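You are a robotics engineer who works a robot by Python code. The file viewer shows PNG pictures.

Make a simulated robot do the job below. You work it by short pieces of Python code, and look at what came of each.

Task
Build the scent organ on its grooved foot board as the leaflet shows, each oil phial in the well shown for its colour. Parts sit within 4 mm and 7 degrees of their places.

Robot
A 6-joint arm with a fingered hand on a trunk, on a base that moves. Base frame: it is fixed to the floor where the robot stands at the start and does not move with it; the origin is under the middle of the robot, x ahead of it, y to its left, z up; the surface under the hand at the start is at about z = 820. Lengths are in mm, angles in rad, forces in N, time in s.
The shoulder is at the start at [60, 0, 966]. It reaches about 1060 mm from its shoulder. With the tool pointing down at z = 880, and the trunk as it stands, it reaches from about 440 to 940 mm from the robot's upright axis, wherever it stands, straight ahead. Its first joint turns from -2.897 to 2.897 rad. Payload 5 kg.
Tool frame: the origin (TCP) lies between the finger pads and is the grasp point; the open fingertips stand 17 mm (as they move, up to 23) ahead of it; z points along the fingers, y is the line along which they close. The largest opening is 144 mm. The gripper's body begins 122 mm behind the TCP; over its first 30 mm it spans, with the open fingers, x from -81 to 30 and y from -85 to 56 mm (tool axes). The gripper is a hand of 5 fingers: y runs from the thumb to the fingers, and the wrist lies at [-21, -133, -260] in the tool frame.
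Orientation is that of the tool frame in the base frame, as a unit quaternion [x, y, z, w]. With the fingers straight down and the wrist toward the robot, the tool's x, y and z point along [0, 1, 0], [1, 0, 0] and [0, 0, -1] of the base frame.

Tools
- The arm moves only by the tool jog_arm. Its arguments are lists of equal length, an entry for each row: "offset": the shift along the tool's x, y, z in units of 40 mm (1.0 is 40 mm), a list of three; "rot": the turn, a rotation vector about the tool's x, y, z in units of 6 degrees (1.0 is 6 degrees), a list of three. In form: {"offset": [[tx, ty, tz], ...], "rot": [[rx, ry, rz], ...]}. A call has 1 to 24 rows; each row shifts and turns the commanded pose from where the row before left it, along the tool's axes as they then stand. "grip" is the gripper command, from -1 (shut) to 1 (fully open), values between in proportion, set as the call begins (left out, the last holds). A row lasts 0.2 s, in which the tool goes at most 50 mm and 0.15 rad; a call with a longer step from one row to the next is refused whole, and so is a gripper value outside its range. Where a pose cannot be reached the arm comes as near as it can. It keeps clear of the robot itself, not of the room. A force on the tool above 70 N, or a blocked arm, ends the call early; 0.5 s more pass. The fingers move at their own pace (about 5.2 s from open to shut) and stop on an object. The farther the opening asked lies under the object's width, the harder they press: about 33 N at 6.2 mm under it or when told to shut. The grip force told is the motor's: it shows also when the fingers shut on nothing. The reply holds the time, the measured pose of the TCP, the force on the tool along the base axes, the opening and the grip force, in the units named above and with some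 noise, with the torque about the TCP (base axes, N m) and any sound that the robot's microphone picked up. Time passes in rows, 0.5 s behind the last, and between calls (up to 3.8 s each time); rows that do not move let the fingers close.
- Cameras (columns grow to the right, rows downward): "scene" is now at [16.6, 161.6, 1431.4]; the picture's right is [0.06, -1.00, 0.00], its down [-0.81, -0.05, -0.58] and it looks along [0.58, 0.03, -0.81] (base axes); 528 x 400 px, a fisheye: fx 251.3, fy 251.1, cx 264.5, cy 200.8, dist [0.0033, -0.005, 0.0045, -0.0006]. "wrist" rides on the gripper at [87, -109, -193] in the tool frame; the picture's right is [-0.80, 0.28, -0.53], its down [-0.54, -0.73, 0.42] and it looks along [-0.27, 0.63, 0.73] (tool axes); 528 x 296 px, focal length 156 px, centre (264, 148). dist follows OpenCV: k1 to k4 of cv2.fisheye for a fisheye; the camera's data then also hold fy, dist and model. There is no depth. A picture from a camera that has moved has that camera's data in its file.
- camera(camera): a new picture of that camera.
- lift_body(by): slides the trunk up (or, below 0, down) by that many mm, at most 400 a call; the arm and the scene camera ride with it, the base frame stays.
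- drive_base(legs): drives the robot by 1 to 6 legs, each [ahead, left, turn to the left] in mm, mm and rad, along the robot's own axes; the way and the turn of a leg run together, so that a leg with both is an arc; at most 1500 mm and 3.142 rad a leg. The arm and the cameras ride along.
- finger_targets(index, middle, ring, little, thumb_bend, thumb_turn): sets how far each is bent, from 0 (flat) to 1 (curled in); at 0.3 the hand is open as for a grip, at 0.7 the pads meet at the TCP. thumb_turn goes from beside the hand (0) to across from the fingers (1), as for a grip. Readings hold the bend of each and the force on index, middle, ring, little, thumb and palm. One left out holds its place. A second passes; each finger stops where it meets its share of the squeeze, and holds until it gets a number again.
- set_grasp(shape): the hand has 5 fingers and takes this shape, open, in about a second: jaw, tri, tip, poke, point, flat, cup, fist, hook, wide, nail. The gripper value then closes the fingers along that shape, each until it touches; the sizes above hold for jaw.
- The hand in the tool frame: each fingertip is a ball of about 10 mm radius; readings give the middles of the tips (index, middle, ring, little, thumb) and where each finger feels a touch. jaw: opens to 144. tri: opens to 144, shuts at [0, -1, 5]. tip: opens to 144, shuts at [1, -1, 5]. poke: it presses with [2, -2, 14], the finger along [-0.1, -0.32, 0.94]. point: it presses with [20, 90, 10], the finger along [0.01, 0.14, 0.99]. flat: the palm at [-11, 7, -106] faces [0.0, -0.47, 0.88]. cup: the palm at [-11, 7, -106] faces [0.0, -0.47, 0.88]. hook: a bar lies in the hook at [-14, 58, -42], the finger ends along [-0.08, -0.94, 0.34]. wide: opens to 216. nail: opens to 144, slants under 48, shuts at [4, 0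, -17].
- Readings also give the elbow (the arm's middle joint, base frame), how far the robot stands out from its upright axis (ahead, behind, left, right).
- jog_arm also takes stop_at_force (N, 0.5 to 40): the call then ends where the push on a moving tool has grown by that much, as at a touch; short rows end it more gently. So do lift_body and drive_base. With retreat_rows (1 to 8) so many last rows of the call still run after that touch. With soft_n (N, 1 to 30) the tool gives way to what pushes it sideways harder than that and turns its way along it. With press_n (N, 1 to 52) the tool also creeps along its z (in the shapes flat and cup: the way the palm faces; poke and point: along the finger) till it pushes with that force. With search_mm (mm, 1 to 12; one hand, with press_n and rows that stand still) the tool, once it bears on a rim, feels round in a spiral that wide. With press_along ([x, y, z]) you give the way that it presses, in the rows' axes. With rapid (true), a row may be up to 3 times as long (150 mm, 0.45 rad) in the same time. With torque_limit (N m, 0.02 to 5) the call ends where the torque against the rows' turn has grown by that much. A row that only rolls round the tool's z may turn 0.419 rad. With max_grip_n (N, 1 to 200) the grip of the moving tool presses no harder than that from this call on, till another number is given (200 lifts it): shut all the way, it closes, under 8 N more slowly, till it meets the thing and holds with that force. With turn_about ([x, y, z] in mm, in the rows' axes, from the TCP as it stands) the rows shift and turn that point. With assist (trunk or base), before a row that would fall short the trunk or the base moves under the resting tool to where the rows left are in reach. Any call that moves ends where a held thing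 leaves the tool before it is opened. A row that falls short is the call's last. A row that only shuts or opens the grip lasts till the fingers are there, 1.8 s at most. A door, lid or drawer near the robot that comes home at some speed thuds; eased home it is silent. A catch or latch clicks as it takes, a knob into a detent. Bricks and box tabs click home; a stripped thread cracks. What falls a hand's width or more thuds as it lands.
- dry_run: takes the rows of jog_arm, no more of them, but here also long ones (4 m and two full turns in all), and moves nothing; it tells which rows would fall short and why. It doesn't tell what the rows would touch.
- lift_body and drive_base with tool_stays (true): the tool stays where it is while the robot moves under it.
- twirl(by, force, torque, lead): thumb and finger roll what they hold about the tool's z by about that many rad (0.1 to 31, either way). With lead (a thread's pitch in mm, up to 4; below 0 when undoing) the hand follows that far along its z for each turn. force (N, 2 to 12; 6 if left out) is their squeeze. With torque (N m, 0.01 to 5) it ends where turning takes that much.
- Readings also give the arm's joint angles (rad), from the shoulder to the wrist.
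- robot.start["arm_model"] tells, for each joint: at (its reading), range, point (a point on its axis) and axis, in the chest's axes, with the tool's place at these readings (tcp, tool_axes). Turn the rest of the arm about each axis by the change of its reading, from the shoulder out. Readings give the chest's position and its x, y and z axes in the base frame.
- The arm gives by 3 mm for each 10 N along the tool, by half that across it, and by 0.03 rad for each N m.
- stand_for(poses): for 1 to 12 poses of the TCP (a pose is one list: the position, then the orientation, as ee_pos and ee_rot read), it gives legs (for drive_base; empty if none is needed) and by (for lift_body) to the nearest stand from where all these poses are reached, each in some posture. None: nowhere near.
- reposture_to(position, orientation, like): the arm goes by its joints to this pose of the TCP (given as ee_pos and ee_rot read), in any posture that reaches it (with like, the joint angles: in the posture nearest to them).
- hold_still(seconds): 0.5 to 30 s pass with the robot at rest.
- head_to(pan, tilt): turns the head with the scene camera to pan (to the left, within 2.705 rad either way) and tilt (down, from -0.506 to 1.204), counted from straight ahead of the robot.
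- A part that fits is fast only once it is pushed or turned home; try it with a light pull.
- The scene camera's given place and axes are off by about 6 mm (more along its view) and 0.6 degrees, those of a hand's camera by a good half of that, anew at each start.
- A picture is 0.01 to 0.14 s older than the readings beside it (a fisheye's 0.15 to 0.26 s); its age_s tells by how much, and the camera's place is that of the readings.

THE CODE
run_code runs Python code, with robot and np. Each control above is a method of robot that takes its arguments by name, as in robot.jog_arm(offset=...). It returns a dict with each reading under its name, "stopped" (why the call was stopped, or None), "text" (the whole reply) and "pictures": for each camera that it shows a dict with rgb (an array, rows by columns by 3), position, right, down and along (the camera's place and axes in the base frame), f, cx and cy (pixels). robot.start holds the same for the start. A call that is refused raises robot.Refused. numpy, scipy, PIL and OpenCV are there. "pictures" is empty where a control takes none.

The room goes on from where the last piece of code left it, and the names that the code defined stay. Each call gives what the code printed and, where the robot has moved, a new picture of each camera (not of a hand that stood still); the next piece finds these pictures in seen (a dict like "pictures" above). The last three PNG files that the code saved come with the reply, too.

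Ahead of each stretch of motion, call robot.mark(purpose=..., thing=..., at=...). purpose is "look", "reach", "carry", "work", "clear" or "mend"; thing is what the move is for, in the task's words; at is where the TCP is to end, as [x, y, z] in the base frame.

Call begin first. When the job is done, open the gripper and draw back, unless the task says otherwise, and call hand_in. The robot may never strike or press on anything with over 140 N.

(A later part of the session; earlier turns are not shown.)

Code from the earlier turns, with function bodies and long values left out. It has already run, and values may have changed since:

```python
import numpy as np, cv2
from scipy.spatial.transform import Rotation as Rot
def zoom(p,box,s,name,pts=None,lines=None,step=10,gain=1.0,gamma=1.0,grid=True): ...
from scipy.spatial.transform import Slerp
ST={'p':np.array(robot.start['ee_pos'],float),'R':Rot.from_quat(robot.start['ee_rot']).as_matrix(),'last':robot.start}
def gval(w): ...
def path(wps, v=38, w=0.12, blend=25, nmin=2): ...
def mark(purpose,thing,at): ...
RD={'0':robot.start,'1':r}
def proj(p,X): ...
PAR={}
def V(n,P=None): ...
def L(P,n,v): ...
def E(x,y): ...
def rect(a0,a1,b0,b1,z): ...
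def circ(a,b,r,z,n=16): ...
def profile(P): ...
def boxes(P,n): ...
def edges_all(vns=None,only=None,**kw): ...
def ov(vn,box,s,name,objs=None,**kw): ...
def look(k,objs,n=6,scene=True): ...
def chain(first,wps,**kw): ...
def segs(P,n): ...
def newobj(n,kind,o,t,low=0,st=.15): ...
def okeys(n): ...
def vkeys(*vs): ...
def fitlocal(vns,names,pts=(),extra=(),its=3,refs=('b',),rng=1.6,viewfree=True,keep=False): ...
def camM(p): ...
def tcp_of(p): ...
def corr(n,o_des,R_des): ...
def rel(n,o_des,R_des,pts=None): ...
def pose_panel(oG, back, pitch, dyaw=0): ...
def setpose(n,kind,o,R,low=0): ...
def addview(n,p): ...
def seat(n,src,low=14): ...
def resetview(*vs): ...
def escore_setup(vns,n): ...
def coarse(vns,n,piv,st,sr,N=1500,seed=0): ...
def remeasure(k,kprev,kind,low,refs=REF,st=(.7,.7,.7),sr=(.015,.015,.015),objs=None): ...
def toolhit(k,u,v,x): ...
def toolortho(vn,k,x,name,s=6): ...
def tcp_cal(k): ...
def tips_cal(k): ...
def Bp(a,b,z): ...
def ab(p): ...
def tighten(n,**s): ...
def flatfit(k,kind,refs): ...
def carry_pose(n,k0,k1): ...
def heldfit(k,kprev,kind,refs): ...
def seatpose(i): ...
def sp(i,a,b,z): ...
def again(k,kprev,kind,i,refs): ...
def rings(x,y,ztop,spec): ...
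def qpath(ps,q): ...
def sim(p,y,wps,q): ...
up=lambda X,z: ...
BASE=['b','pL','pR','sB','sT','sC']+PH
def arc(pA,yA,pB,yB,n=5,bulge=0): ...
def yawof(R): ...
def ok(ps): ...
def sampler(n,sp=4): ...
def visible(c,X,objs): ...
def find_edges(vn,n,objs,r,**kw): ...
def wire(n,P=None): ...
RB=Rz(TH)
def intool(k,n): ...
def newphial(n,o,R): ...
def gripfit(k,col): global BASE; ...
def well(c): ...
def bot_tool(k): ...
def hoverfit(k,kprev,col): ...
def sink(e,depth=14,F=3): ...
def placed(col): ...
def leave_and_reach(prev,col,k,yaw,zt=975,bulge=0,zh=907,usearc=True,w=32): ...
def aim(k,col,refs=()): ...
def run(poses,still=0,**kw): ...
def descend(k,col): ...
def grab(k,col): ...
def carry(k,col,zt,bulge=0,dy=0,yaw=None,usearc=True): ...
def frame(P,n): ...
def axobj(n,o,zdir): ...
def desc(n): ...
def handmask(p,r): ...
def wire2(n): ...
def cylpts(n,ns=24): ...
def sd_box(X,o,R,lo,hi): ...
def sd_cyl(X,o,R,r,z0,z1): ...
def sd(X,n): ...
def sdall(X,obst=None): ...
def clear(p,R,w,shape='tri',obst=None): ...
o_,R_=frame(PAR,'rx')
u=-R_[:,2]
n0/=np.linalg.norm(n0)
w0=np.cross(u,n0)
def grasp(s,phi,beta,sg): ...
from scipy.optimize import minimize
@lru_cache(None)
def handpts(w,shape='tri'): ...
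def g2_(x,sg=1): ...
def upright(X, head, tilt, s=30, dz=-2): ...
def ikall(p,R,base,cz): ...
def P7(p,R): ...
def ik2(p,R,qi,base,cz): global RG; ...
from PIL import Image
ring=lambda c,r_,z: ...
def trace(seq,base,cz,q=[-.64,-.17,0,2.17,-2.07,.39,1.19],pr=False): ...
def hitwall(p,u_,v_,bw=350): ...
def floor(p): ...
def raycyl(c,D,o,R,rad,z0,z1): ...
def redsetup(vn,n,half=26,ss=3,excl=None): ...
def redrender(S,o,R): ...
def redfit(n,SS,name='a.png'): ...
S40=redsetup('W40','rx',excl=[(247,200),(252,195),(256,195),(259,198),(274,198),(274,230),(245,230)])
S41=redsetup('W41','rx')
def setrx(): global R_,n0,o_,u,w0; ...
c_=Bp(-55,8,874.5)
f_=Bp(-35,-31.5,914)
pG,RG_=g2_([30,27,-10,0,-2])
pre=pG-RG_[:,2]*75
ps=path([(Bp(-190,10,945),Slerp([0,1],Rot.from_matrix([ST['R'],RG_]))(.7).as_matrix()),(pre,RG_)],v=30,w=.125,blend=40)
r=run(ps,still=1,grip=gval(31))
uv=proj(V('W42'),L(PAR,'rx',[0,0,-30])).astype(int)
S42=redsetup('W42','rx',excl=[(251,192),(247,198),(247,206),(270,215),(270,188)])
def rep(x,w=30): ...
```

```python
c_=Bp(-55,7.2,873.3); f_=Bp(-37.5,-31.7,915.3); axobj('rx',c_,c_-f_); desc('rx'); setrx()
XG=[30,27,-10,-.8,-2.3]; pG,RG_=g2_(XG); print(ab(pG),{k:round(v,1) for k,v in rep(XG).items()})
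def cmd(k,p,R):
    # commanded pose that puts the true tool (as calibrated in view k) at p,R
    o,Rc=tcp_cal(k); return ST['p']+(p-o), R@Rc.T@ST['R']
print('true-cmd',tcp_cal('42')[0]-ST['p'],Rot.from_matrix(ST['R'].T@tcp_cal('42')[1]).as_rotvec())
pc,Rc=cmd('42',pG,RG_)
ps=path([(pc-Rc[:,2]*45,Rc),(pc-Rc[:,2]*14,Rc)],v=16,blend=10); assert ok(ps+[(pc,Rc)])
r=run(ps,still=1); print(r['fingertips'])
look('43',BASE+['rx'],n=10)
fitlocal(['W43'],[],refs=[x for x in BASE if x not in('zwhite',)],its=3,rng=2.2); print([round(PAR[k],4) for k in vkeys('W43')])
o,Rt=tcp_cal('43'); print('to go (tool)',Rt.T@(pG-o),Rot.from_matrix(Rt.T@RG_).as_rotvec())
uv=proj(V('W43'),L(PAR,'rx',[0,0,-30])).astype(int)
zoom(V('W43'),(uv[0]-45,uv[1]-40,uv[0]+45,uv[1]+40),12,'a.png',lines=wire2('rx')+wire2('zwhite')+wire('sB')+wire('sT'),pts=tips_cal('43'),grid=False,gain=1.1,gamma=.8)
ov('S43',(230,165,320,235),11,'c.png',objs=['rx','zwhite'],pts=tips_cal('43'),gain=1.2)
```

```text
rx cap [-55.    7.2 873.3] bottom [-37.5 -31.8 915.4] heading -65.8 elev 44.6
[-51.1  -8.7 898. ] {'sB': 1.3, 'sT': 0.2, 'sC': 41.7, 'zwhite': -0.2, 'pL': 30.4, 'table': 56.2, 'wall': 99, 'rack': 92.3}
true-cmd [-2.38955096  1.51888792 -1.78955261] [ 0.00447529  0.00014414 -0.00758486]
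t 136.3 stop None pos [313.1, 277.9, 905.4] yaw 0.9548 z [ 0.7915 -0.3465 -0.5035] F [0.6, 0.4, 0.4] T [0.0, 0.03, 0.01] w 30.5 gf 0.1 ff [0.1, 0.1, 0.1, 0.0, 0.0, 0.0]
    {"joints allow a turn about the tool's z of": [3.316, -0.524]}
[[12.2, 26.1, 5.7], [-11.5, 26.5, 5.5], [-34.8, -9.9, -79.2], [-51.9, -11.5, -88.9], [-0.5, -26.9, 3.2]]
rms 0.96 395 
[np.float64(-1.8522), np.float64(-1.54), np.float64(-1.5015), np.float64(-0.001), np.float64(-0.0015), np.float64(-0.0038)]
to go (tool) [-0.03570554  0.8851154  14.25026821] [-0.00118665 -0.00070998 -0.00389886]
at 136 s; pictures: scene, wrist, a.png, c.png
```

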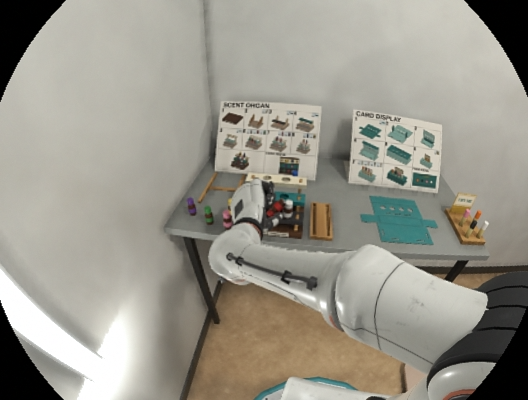

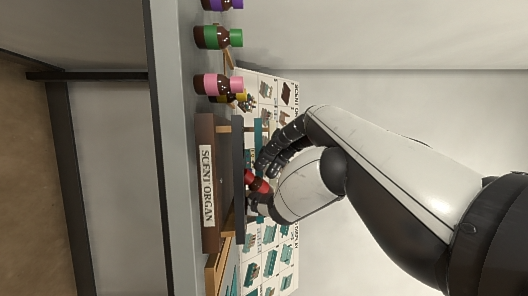

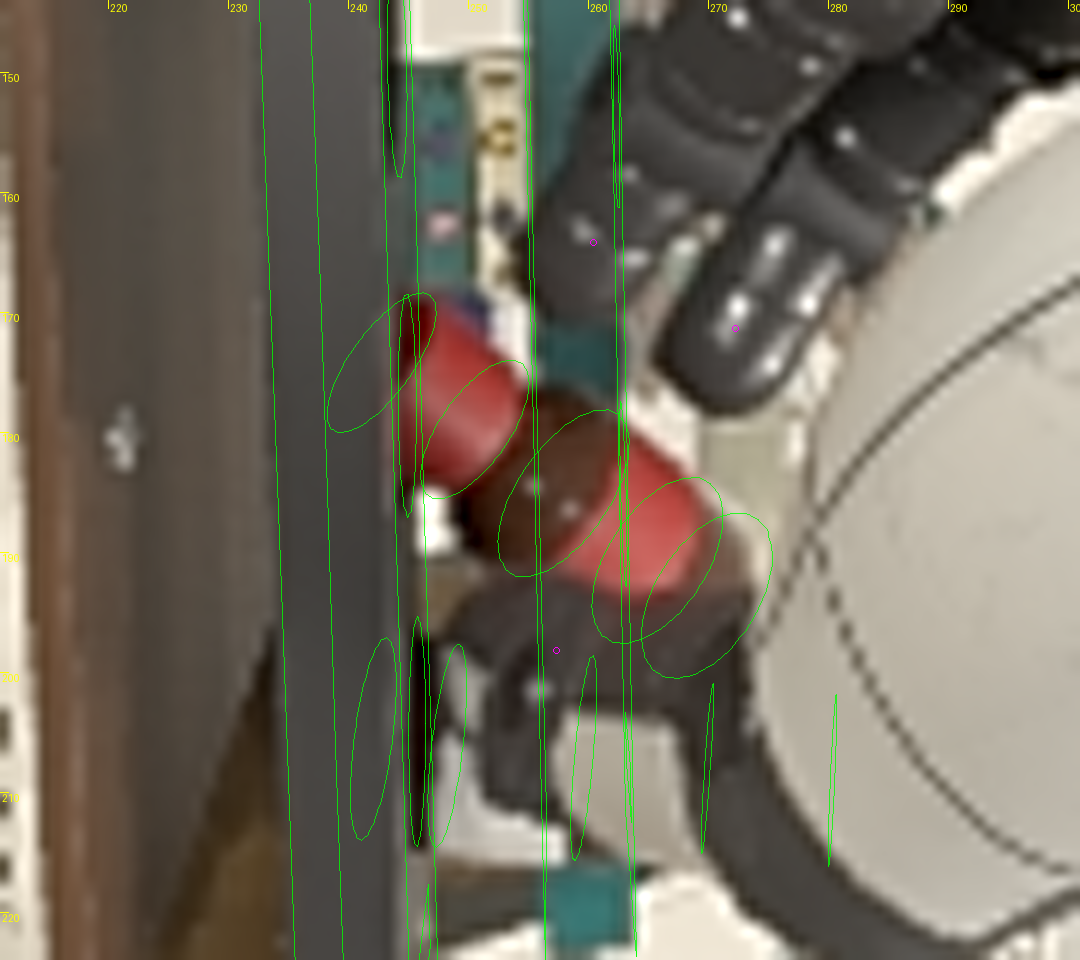

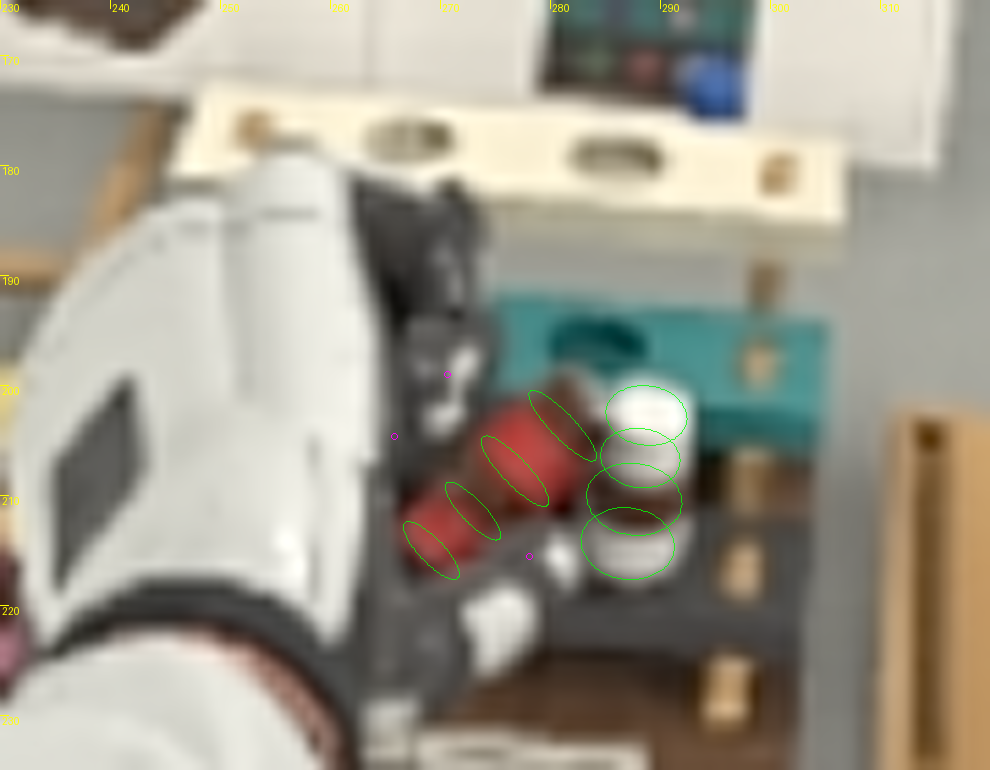

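```python
pc,Rc=cmd('43',pG,RG_); p0=ST['p'].copy()
r=run([(p0+(pc-p0)*t,ST['R']) for t in(.22,.46,.68,.86,1)],stop_at_force=2); print(r['text'])
look('44',BASE+['rx'],n=10)
fitlocal(['W44'],[],refs=[x for x in BASE if x not in('zwhite',)],its=3,rng=2.2); print([round(PAR[k],4) for k in vkeys('W44')])
o,Rt=tcp_cal('44'); print('to go (tool)',Rt.T@(pG-o),Rot.from_matrix(Rt.T@RG_).as_rotvec())
zoom(V('W44'),(215,140,305,220),12,'a.png',lines=wire2('rx')+wire2('zwhite')+wire('sB')+wire('sT'),pts=tips_cal('44'),grid=False,gain=1.1,gamma=.8)
ov('S44',(230,165,320,235),11,'c.png',objs=['rx','zwhite'],pts=tips_cal('44'),gain=1.2)
```

```text
t 137.8 stop stopped in row 5: the force on the tool changed by as much as was asked; the commanded pose now lies on the row's line, as far along as the tool got pos [320.7, 275.6, 900.8] yaw 0.9548 z [ 0.7915 -0.3465 -0.5035] F [0.1, 0.2, 0.3] T [0.01, 0.0, 0.01] w 30.3 gf 0.1 ff [0.1, 0.0, 0.0, 0.0, 0.5, 0.0]
    {'touch': [None, None, None, None, [-0.4, -29.6, 16.5]], "joints allow a turn about the tool's z of": [3.316, -0.524], 'stopped in row 5': "the force on the tool changed by as much as was asked; the commanded pose now lies on the row's line, as far along as the tool got"}
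clock: 137.8
ee_pos: [320.7, 275.6, 900.8]
ee_rot: [0.338, 0.798, -0.006, 0.498]
force: [0.1, 0.2, 0.3]
wrist_torque: [0.01, 0.0, 0.01]
width: 30.3
grip_force: 0.1
shape: tri
bend: [0.61, 0.61, 0.95, 0.96, 0.62, 1.0]
finger forces: [0.1, 0.0, 0.0, 0.0, 0.5, 0.0]
fingertips: [[12.2, 26.1, 5.7], [-11.5, 26.5, 5.5], [-34.8, -9.9, -79.2], [-51.9, -11.5, -88.9], [-0.5, -26.9, 3.2]]
touch: [-, -, -, -, [-0.4, -29.6, 16.5]]
joint angles: [-0.986, 0.019, 0.0, 2.189, -2.166, 0.969, 1.044]
elbow: [-146.7, -43.5, 1219.6]
joints allow a turn about the tool's z of: [3.316, -0.524]
trunk travel left (down, up): [-275.0, 315.0]
robot x, y, heading: [-233.8, -79.5, -0.004]
stands out: [594.0, 319.0, 457.0, 319.0]
chest position: [-233.8, -80.2, 866.4]
chest axes: [[1.0, -0.0016, -0.0003], [0.0016, 1.0, -0.0013], [0.0003, 0.0013, 1.0]]
head pan, tilt: [0.358, 0.661]
stopped in row 5: the force on the tool changed by as much as was asked; the commanded pose now lies on the row's line, as far along as the tool got
rms 1.0 356 
[np.float64(-1.1027), np.float64(-0.4127), np.float64(-1.1538), np.float64(-0.0002), np.float64(-0.0029), np.float64(-0.0038)]
to go (tool) [-0.09098342  0.65524374  5.01368935] [-0.00266563 -0.00198635 -0.00324764]
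at 138 s; pictures: scene, wrist, a.png, c.png
```

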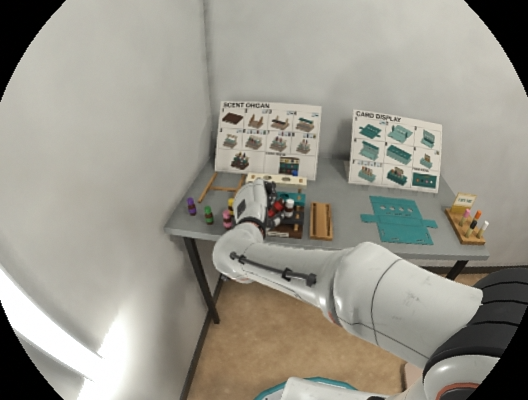

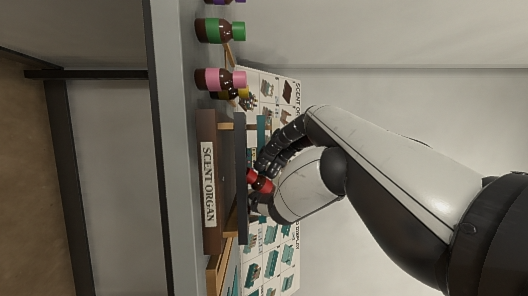

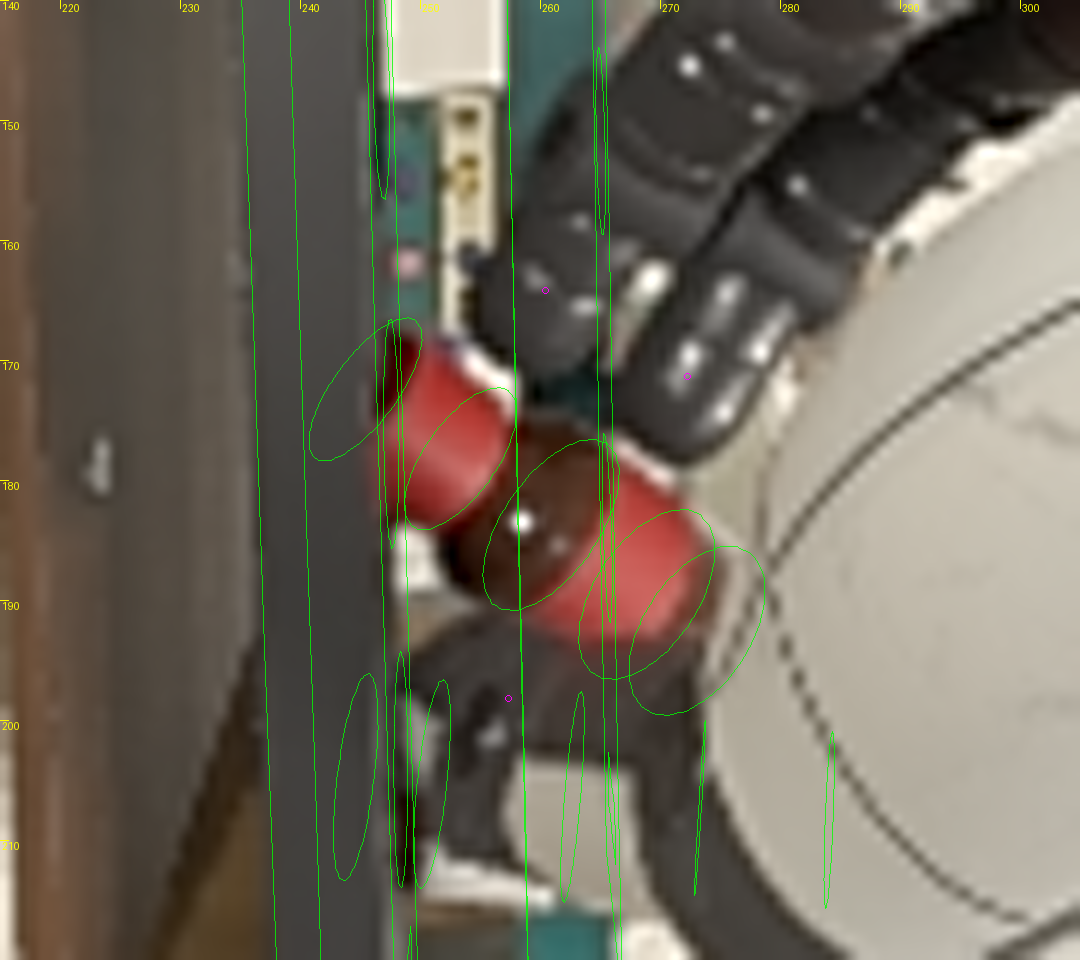

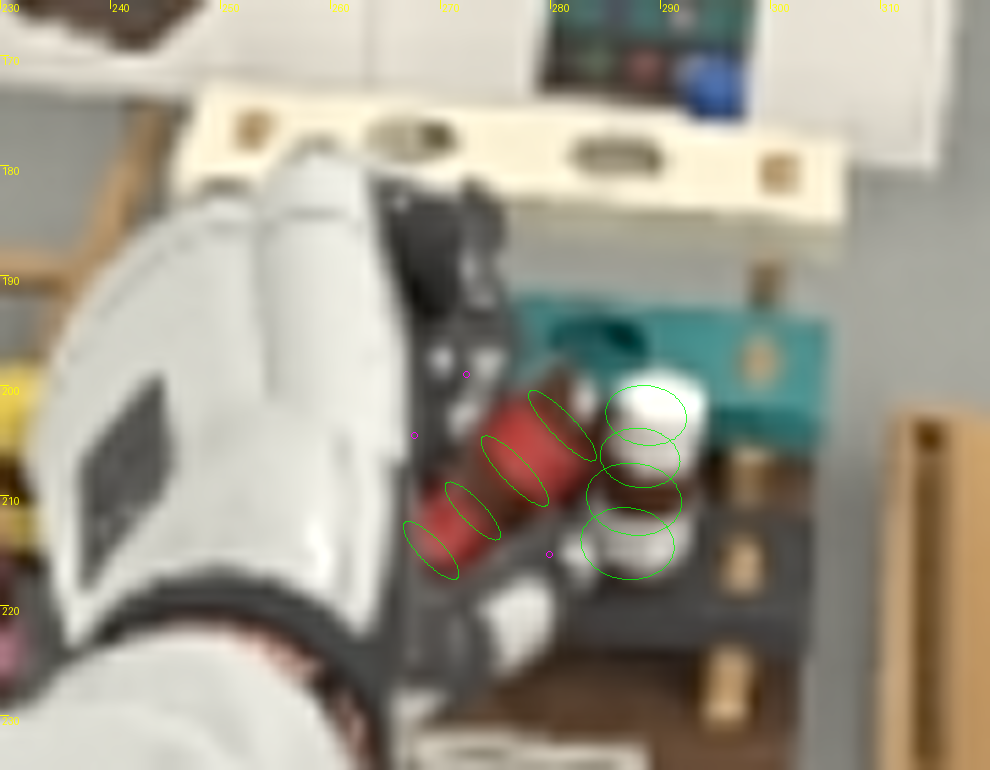

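```python
S44=redsetup('W44','rx',excl=[(250,193),(258,191),(263,193),(273,192),(277,185),(290,185),(290,220),(245,220)])
save_rx={k:PAR[k] for k in okeys('rx')}
zoom(V('W44'),(235,155,290,220),16,'b.png',grid=False,gain=1.6,gamma=.7)
o,Rt=tcp_cal('44')
for s_ in(0,17.6,30,42,60): print(s_,(Rt.T@(L(PAR,'rx',[0,0,-s_])-o)).round(1))
T=o+Rt@[-.4,-29.6,16.5]; print('touch',ab(T),{k:round(float(v),1) for k,v in sdall(T[None],['sB','zwhite']).items() for v in v})
for k in RD:
    if 'touch' in RD[k]: print(k,RD[k]['shape'],RD[k]['width'],[None if t is None else (np.array(t)-f).round(1).tolist() for t,f in zip(RD[k]['touch'],RD[k]['fingertips'])])
ims=[]
for x_ in(12.2,-.5,-11.5):
    Y,Z=np.meshgrid(np.arange(-55,55,.25),np.arange(-30,60,.25)); X_=o+np.stack([0*Y+x_,Y,Z],-1).reshape(-1,3)@Rt.T
    im=np.full((*Y.shape,3),170,np.uint8)
    for n,col in(('sB',(40,40,40)),('sT',(0,150,150)),('zwhite',(255,255,255)),('rx',(220,0,0))): im[sd(X_,n).reshape(Y.shape)<0]=col
    for t in np.array(RD['44']['fingertips'])[[0,1,4]]:
        if abs(t[0]-x_)<3: cv2.circle(im,(int((t[1]+55)*4),int((t[2]+30)*4)),40,(0,0,255),1)
    ims.append(im)
Image.fromarray(np.concatenate(ims,1)).save('a.png')
```

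```text
0 [29.4  0.4  7. ]
17.6 [12.1  0.4 10. ]
30 [-0.1  0.5 12.1]
42 [-11.9   0.5  14.2]
60 [-29.7   0.6  17.3]
touch [-63.7 -34.3 882.6] {'sB': 6.4, 'zwhite': 3.1, 'table': 62.6, 'wall': 381.3, 'rack': 96.8}
3 tri 3.8 [[0.1, -7.8, 0.7], [-0.1, -6.7, 0.7], None, None, [-1.3, 9.1, 0.9]]
4 tri 3.2 [[1.5, -7.6, 0.3], [1.0, -7.2, 0.7], None, None, [-0.8, 7.1, 0.6]]
5 tri 2.8 [[1.4, -8.4, 0.3], [0.7, -9.2, 0.7], None, None, [-1.6, 8.7, -0.7]]
6 tri 2.7 [[1.7, -8.6, 0.2], [0.3, -7.6, 1.0], None, None, [-1.2, 7.8, -1.2]]
7 tri 3.4 [[0.9, -8.5, 0.2], [0.8, -6.3, -0.1], None, None, [-1.5, 8.0, -0.6]]
8 tri 3.7 [[1.1, -6.7, 1.0], [1.4, -7.0, 0.1], None, None, [-0.5, 7.4, -0.4]]
10 tri 1.7 [[-0.5, -6.1, -0.5], [0.1, -7.5, 1.2], None, None, [0.8, 8.1, 1.2]]
11 tri 2.0 [[-0.6, -6.6, 0.2], [-1.0, -7.2, -0.1], None, None, [0.6, 7.9, 0.3]]
12 tri 2.0 [[0.1, -7.0, -0.5], [-1.1, -7.3, 0.3], None, None, [0.8, 8.1, 1.6]]
14 tri 47.0 [None, [0.1, 14.8, 0.7], None, None, None]
15 tri 47.6 [None, [-0.2, 28.8, -9.4], None, None, [0.5, -16.0, -5.1]]
16 tri 38.3 [[-0.7, -6.3, 0.0], [-0.4, -8.2, -0.3], None, None, [-1.2, 8.7, 1.4]]
17 tri 38.0 [[-0.7, -7.0, -0.7], [-1.0, -9.0, 0.4], None, None, [-0.7, 8.2, 1.0]]
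18 tri 38.0 [[0.2, -7.6, -0.2], [-0.8, -8.4, 0.0], None, None, [-0.6, 8.2, 1.3]]
19 tri 37.9 [[-0.4, -7.0, -0.5], [-0.6, -8.2, 0.2], None, None, [-1.2, 8.8, 0.6]]
22 tri 39.3 [[-0.6, -7.2, 0.6], [0.1, -7.7, -0.6], None, None, [-0.7, 7.8, -0.7]]
23 tri 39.2 [[-0.4, -7.3, 0.5], [-0.6, -8.9, -0.2], None, None, [-0.3, 7.6, -0.2]]
24 tri 38.6 [[-1.1, -6.5, -0.2], [-0.1, -7.3, 0.2], None, None, [0.3, 6.8, -1.1]]
25 tri 38.4 [[-0.9, -6.6, -0.4], [0.9, -8.9, 0.2], None, None, [0.3, 7.4, -0.5]]
27 tri 38.6 [[-0.4, -7.1, -0.9], [1.3, -7.3, 0.5], None, None, [0.7, 8.1, -0.4]]
28 tri 38.4 [[-1.0, -6.7, -0.2], [1.7, -8.1, -0.1], None, None, [0.6, 7.5, 0.5]]
29 tri 38.3 [[-0.3, -7.1, -0.5], [-0.9, -8.5, 0.7], None, None, [1.2, 9.3, 1.0]]
32 tri 11.9 [[-5.4, -5.4, 0.3], [5.6, -5.8, -0.9], None, None, [-1.1, 9.5, 0.6]]
33 tri 10.0 [[-4.5, -5.3, 0.0], [4.6, -5.2, -0.1], None, None, [-2.9, 9.1, 0.0]]
34 tri 12.6 [[-7.1, -5.9, -0.1], [5.2, -7.1, 0.7], None, None, [-1.1, 9.8, 0.9]]
37 tri 10.0 [[-5.5, -5.3, 0.4], [6.4, -5.5, -0.3], None, None, [-0.4, 9.5, 0.7]]
44 tri 30.3 [None, None, None, None, [0.1, -2.7, 13.3]]
at 138 s; pictures: b.png, a.png
```

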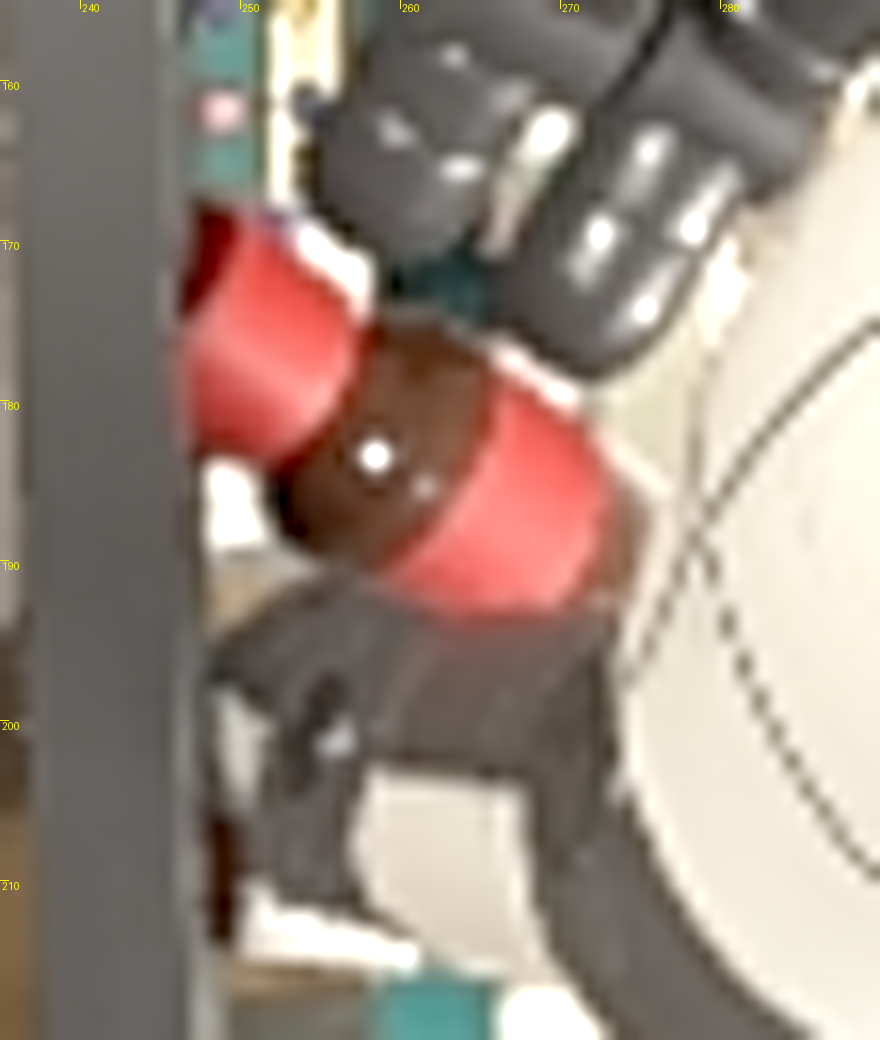

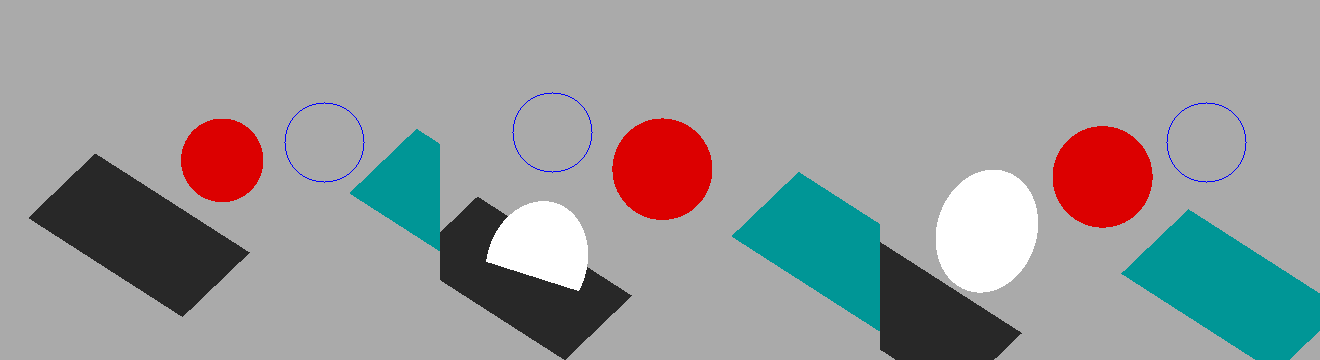

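```python
piv=np.array([0,-27,10.]); dR=Rot.from_rotvec([.08,0,0]).as_matrix()
o,Rt=tcp_cal('44'); pn=o+Rt@piv-Rt@dR@piv; print({k:round(v,1) for k,v in clear(pn,Rt@dR,31)[2].items() if v<30})
p0,R0=ST['p'].copy(),ST['R'].copy()
ps=[(p0+R0@piv-R0@Rot.from_rotvec([a_,0,0]).as_matrix()@piv,R0@Rot.from_rotvec([a_,0,0]).as_matrix()) for a_ in(.03,.058,.08)]
r=run(ps,stop_at_force=2.5)
if not r['stopped']:
    r=run([],still=3,grip=-1,max_grip_n=7); print(r['fingertips'])
look('45',BASE+['rx'],n=10)
fitlocal(['W45'],[],refs=[x for x in BASE if x not in('zwhite',)],its=3,rng=2.2); print([round(PAR[k],4) for k in vkeys('W45')])
zoom(V('W45'),(215,140,305,220),12,'a.png',lines=wire2('rx')+wire('sB')+wire('sT'),pts=tips_cal('45'),grid=False,gain=1.3,gamma=.8)
ov('S45',(230,165,320,235),11,'c.png',objs=['rx','zwhite'],pts=tips_cal('45'),gain=1.2)
```

```text
{'sB': 3.9, 'sT': 0.8, 'pL': 28.8, 'zwhite': 3.9}
t 139.1 stop stopped in row 3: the force on the tool changed by as much as was asked; the commanded pose now lies on the row's line, as far along as the tool got pos [322.2, 276.4, 902.8] yaw 0.8959 z [ 0.7558 -0.3949 -0.5224] F [-0.6, -0.4, 0.7] T [0.02, -0.02, 0.01] w 30.2 gf 0.1 ff [0.0, 0.2, 0.1, 0.0, 0.1, 0.0]
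    {"joints allow a turn about the tool's z of": [3.316, -0.524], 'stopped in row 3': "the force on the tool changed by as much as was asked; the commanded pose now lies on the row's line, as far along as the tool got"}
rms 0.96 329 
[np.float64(-1.6359), np.float64(-1.2099), np.float64(-0.0566), np.float64(0.0018), np.float64(-0.0003), np.float64(-0.0044)]
at 139 s; pictures: scene, wrist, a.png, c.png
```

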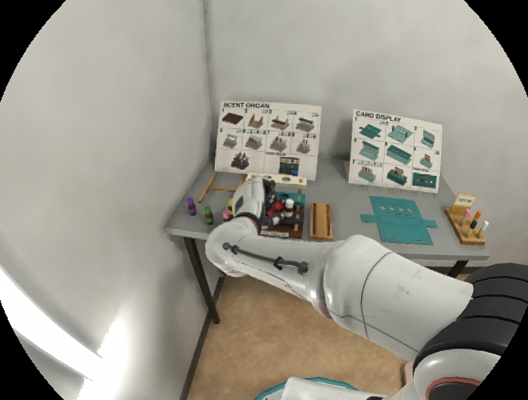

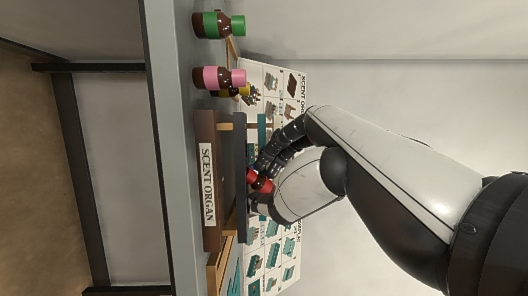

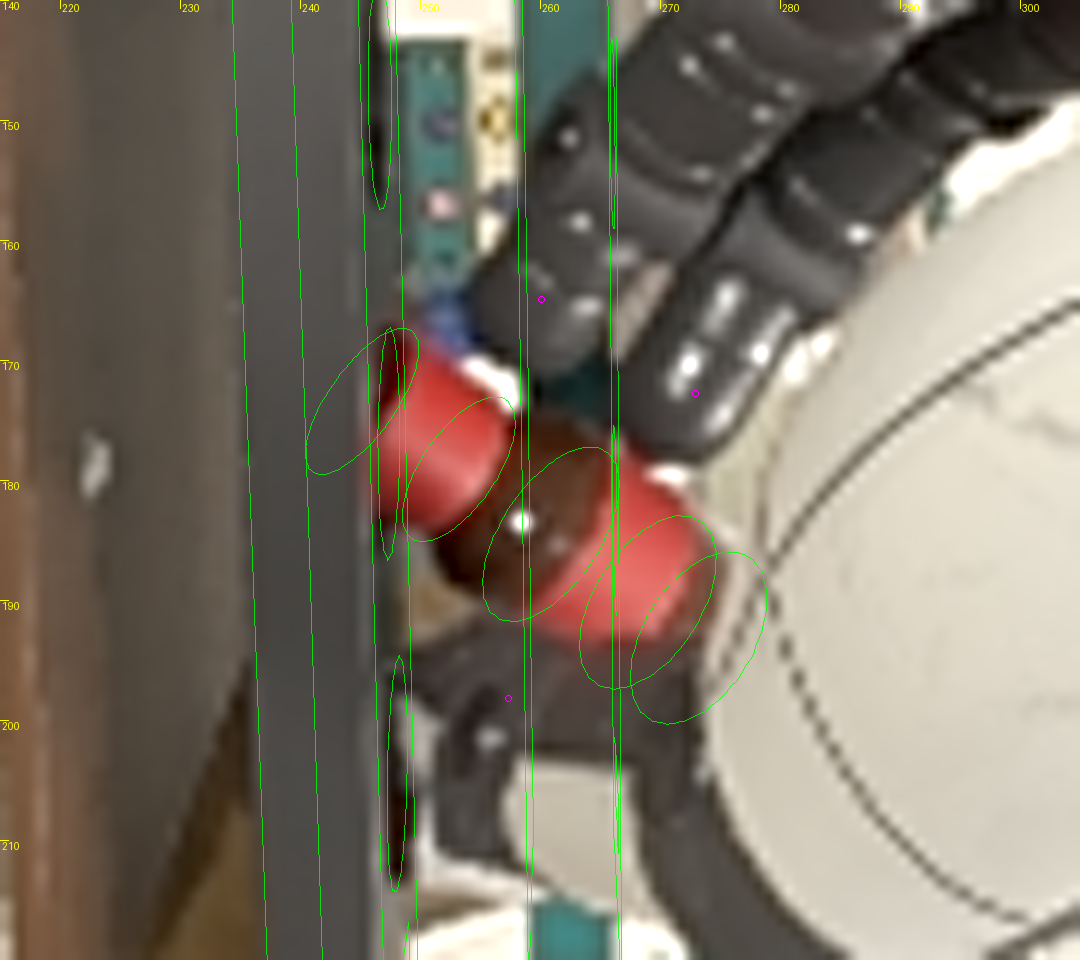

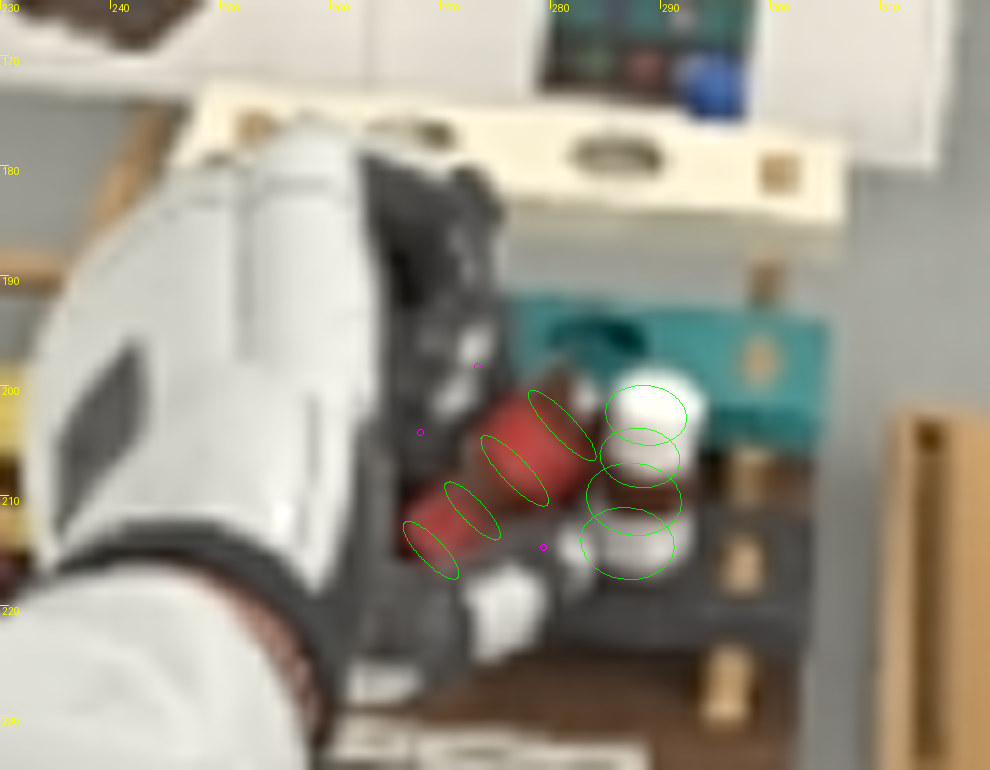

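```python
o,Rt=tcp_cal('45')
for s_ in(17.6,30,42): print(s_,(Rt.T@(L(PAR,'rx',[0,0,-s_])-o)).round(1))
r=run([],still=3,grip=-1,max_grip_n=7); print(r['fingertips'])
look('46',BASE+['rx'],n=10)
fitlocal(['W46'],[],refs=[x for x in BASE if x not in('zwhite',)],its=3,rng=2.2); print([round(PAR[k],4) for k in vkeys('W46')])
zoom(V('W46'),(215,140,305,220),12,'a.png',lines=wire2('rx')+wire('sB')+wire('sT'),pts=tips_cal('46'),grid=False,gain=1.3,gamma=.8)
ov('S46',(230,165,320,235),11,'c.png',objs=['rx','zwhite'],pts=tips_cal('46'),gain=1.2)
```

```text
17.6 [12.3 -1.7  8.6]
30 [ 0.1 -1.5 10.7]
42 [-11.7  -1.2  12.8]
t 140.8 stop None pos [321.6, 277.2, 901.3] yaw 0.9056 z [ 0.7592 -0.3878 -0.5227] F [-0.6, 0.0, -0.3] T [-0.02, -0.01, 0.01] w 20.7 gf 6.7 ff [2.9, 2.7, 0.0, 0.0, 5.5, 0.1]
    {'mean force': [-0.2, 0.01, 0.65], 'touch': [[14.0, 10.5, 7.7], [-12.0, 14.3, 9.9], None, None, [2.1, -12.3, 7.3]], "joints allow a turn about the tool's z of": [3.316, -0.524]}
[[12.2, 18.8, 5.5], [-12.0, 22.6, 5.7], [-34.2, -9.2, -88.8], [-50.9, -10.4, -97.2], [0.0, -20.2, 3.6]]
rms 0.97 310 
[np.float64(-2.1554), np.float64(-1.3868), np.float64(0.025), np.float64(0.0015), np.float64(-0.0026), np.float64(-0.0025)]
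at 141 s; pictures: scene, wrist, a.png, c.png
```

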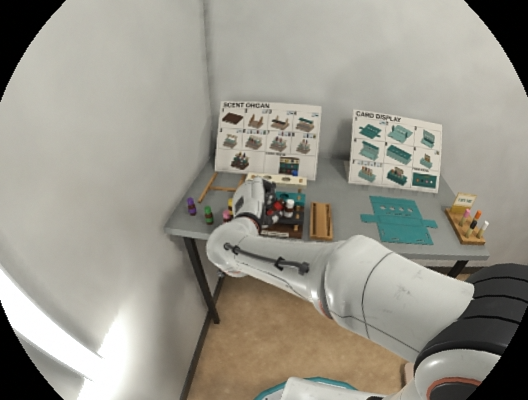

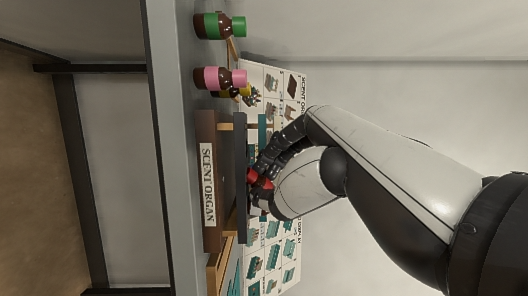

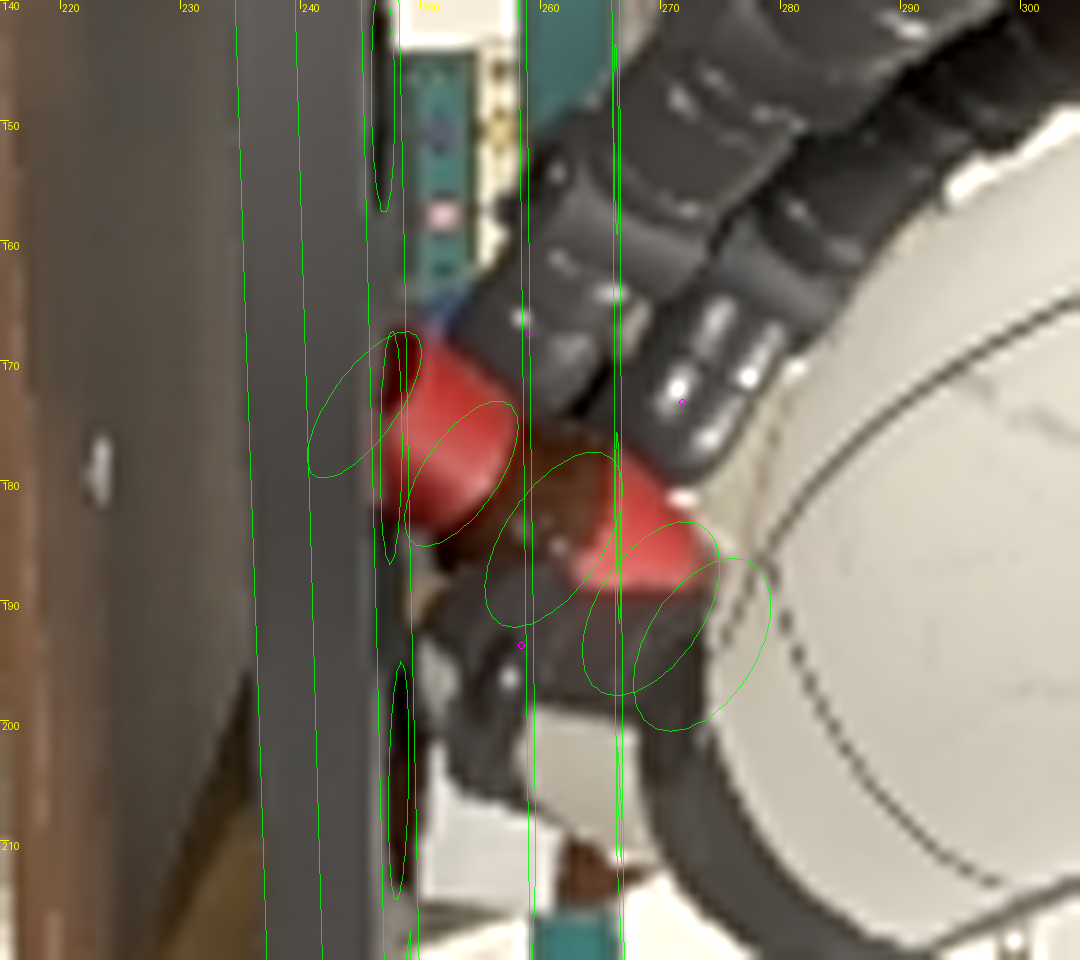

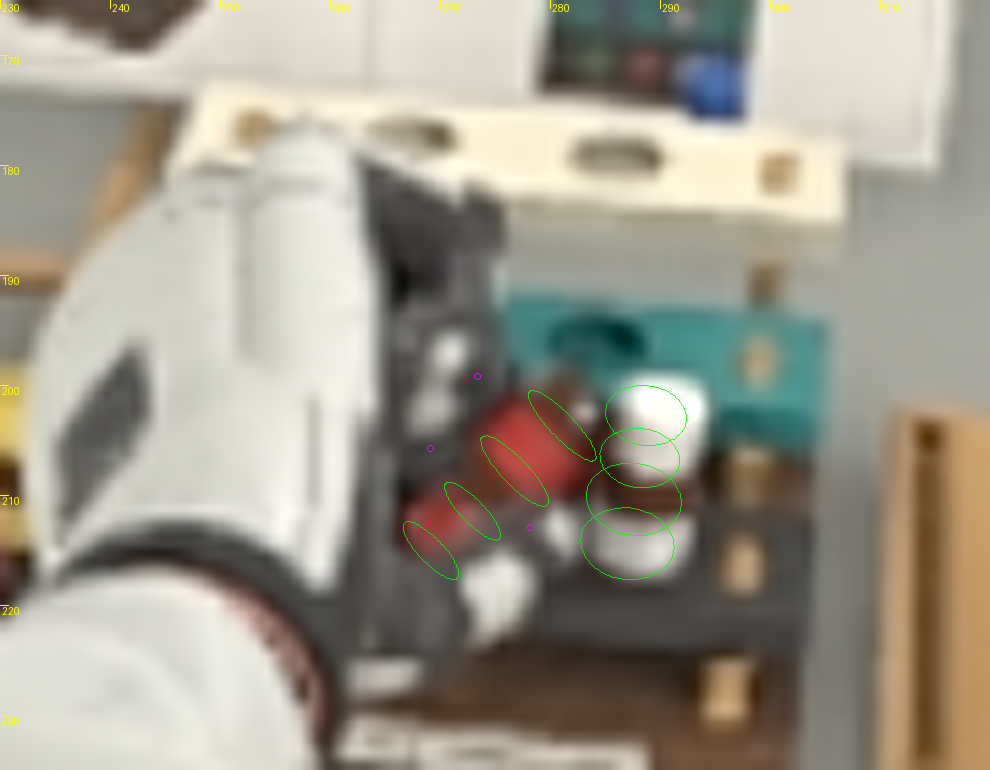

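```python
def sethand(n,k,c30,ax):
    o,Rt=tcp_cal(k); ax=np.array(ax,float)/np.linalg.norm(ax); axobj(n,o+Rt@(np.array(c30)+30*ax),Rt@ax)
def gethand(n,k):
    o,Rt=tcp_cal(k); return Rt.T@(L(PAR,n,[0,0,-30])-o),Rt.T@frame(PAR,n)[1][:,2]
p0,R0=ST['p'].copy(),ST['R'].copy()
ps=[(p0+RB@d_,R0) for d_ in([0,0,2],[0,.5,5.5],[0,1.5,10],[-1,4,15],[-3,7,21],[-5,10,27])]
r=run(ps,stop_at_force=3.5); print(r['fingertips'])
look('47',BASE+['rh'],n=10); sethand('rh','47',[0,.6,12.2],[.982,-.06,-.18])
fitlocal(['W47'],[],refs=[x for x in BASE if x not in('zwhite',)],its=3,rng=2.2); print([round(PAR[k],4) for k in vkeys('W47')]); sethand('rh','47',[0,.6,12.2],[.982,-.06,-.18])
zoom(V('W47'),(205,140,295,225),12,'a.png',lines=wire2('rh')+wire('sB')+wire('sT')+wire2('zwhite'),pts=tips_cal('47'),grid=False,gain=1.3,gamma=.8)
ov('S47',(230,165,320,235),11,'c.png',objs=['rh','zwhite'],pts=tips_cal('47'),gain=1.2)
```

```text
t 142.6 stop None pos [315.4, 286.3, 926.8] yaw 0.9056 z [ 0.7592 -0.3878 -0.5227] F [0.8, 0.4, -0.7] T [-0.02, 0.02, -0.01] w 20.6 gf 6.6 ff [2.9, 2.3, 0.0, 0.0, 5.5, 0.1]
    {'touch': [[12.7, 10.4, 6.9], [-11.5, 14.1, 10.3], None, None, [1.8, -12.1, 7.1]], "joints allow a turn about the tool's z of": [3.491, -2.443]}
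[[12.2, 18.8, 5.5], [-12.0, 22.6, 5.7], [-35.1, -7.6, -93.1], [-51.7, -8.6, -99.5], [0.0, -20.2, 3.6]]
rms 1.03 250 
[np.float64(-0.3652), np.float64(-2.1245), np.float64(-0.9183), np.float64(-0.0016), np.float64(-0.0026), np.float64(0.002)]
at 143 s; pictures: scene, wrist, a.png, c.png
```

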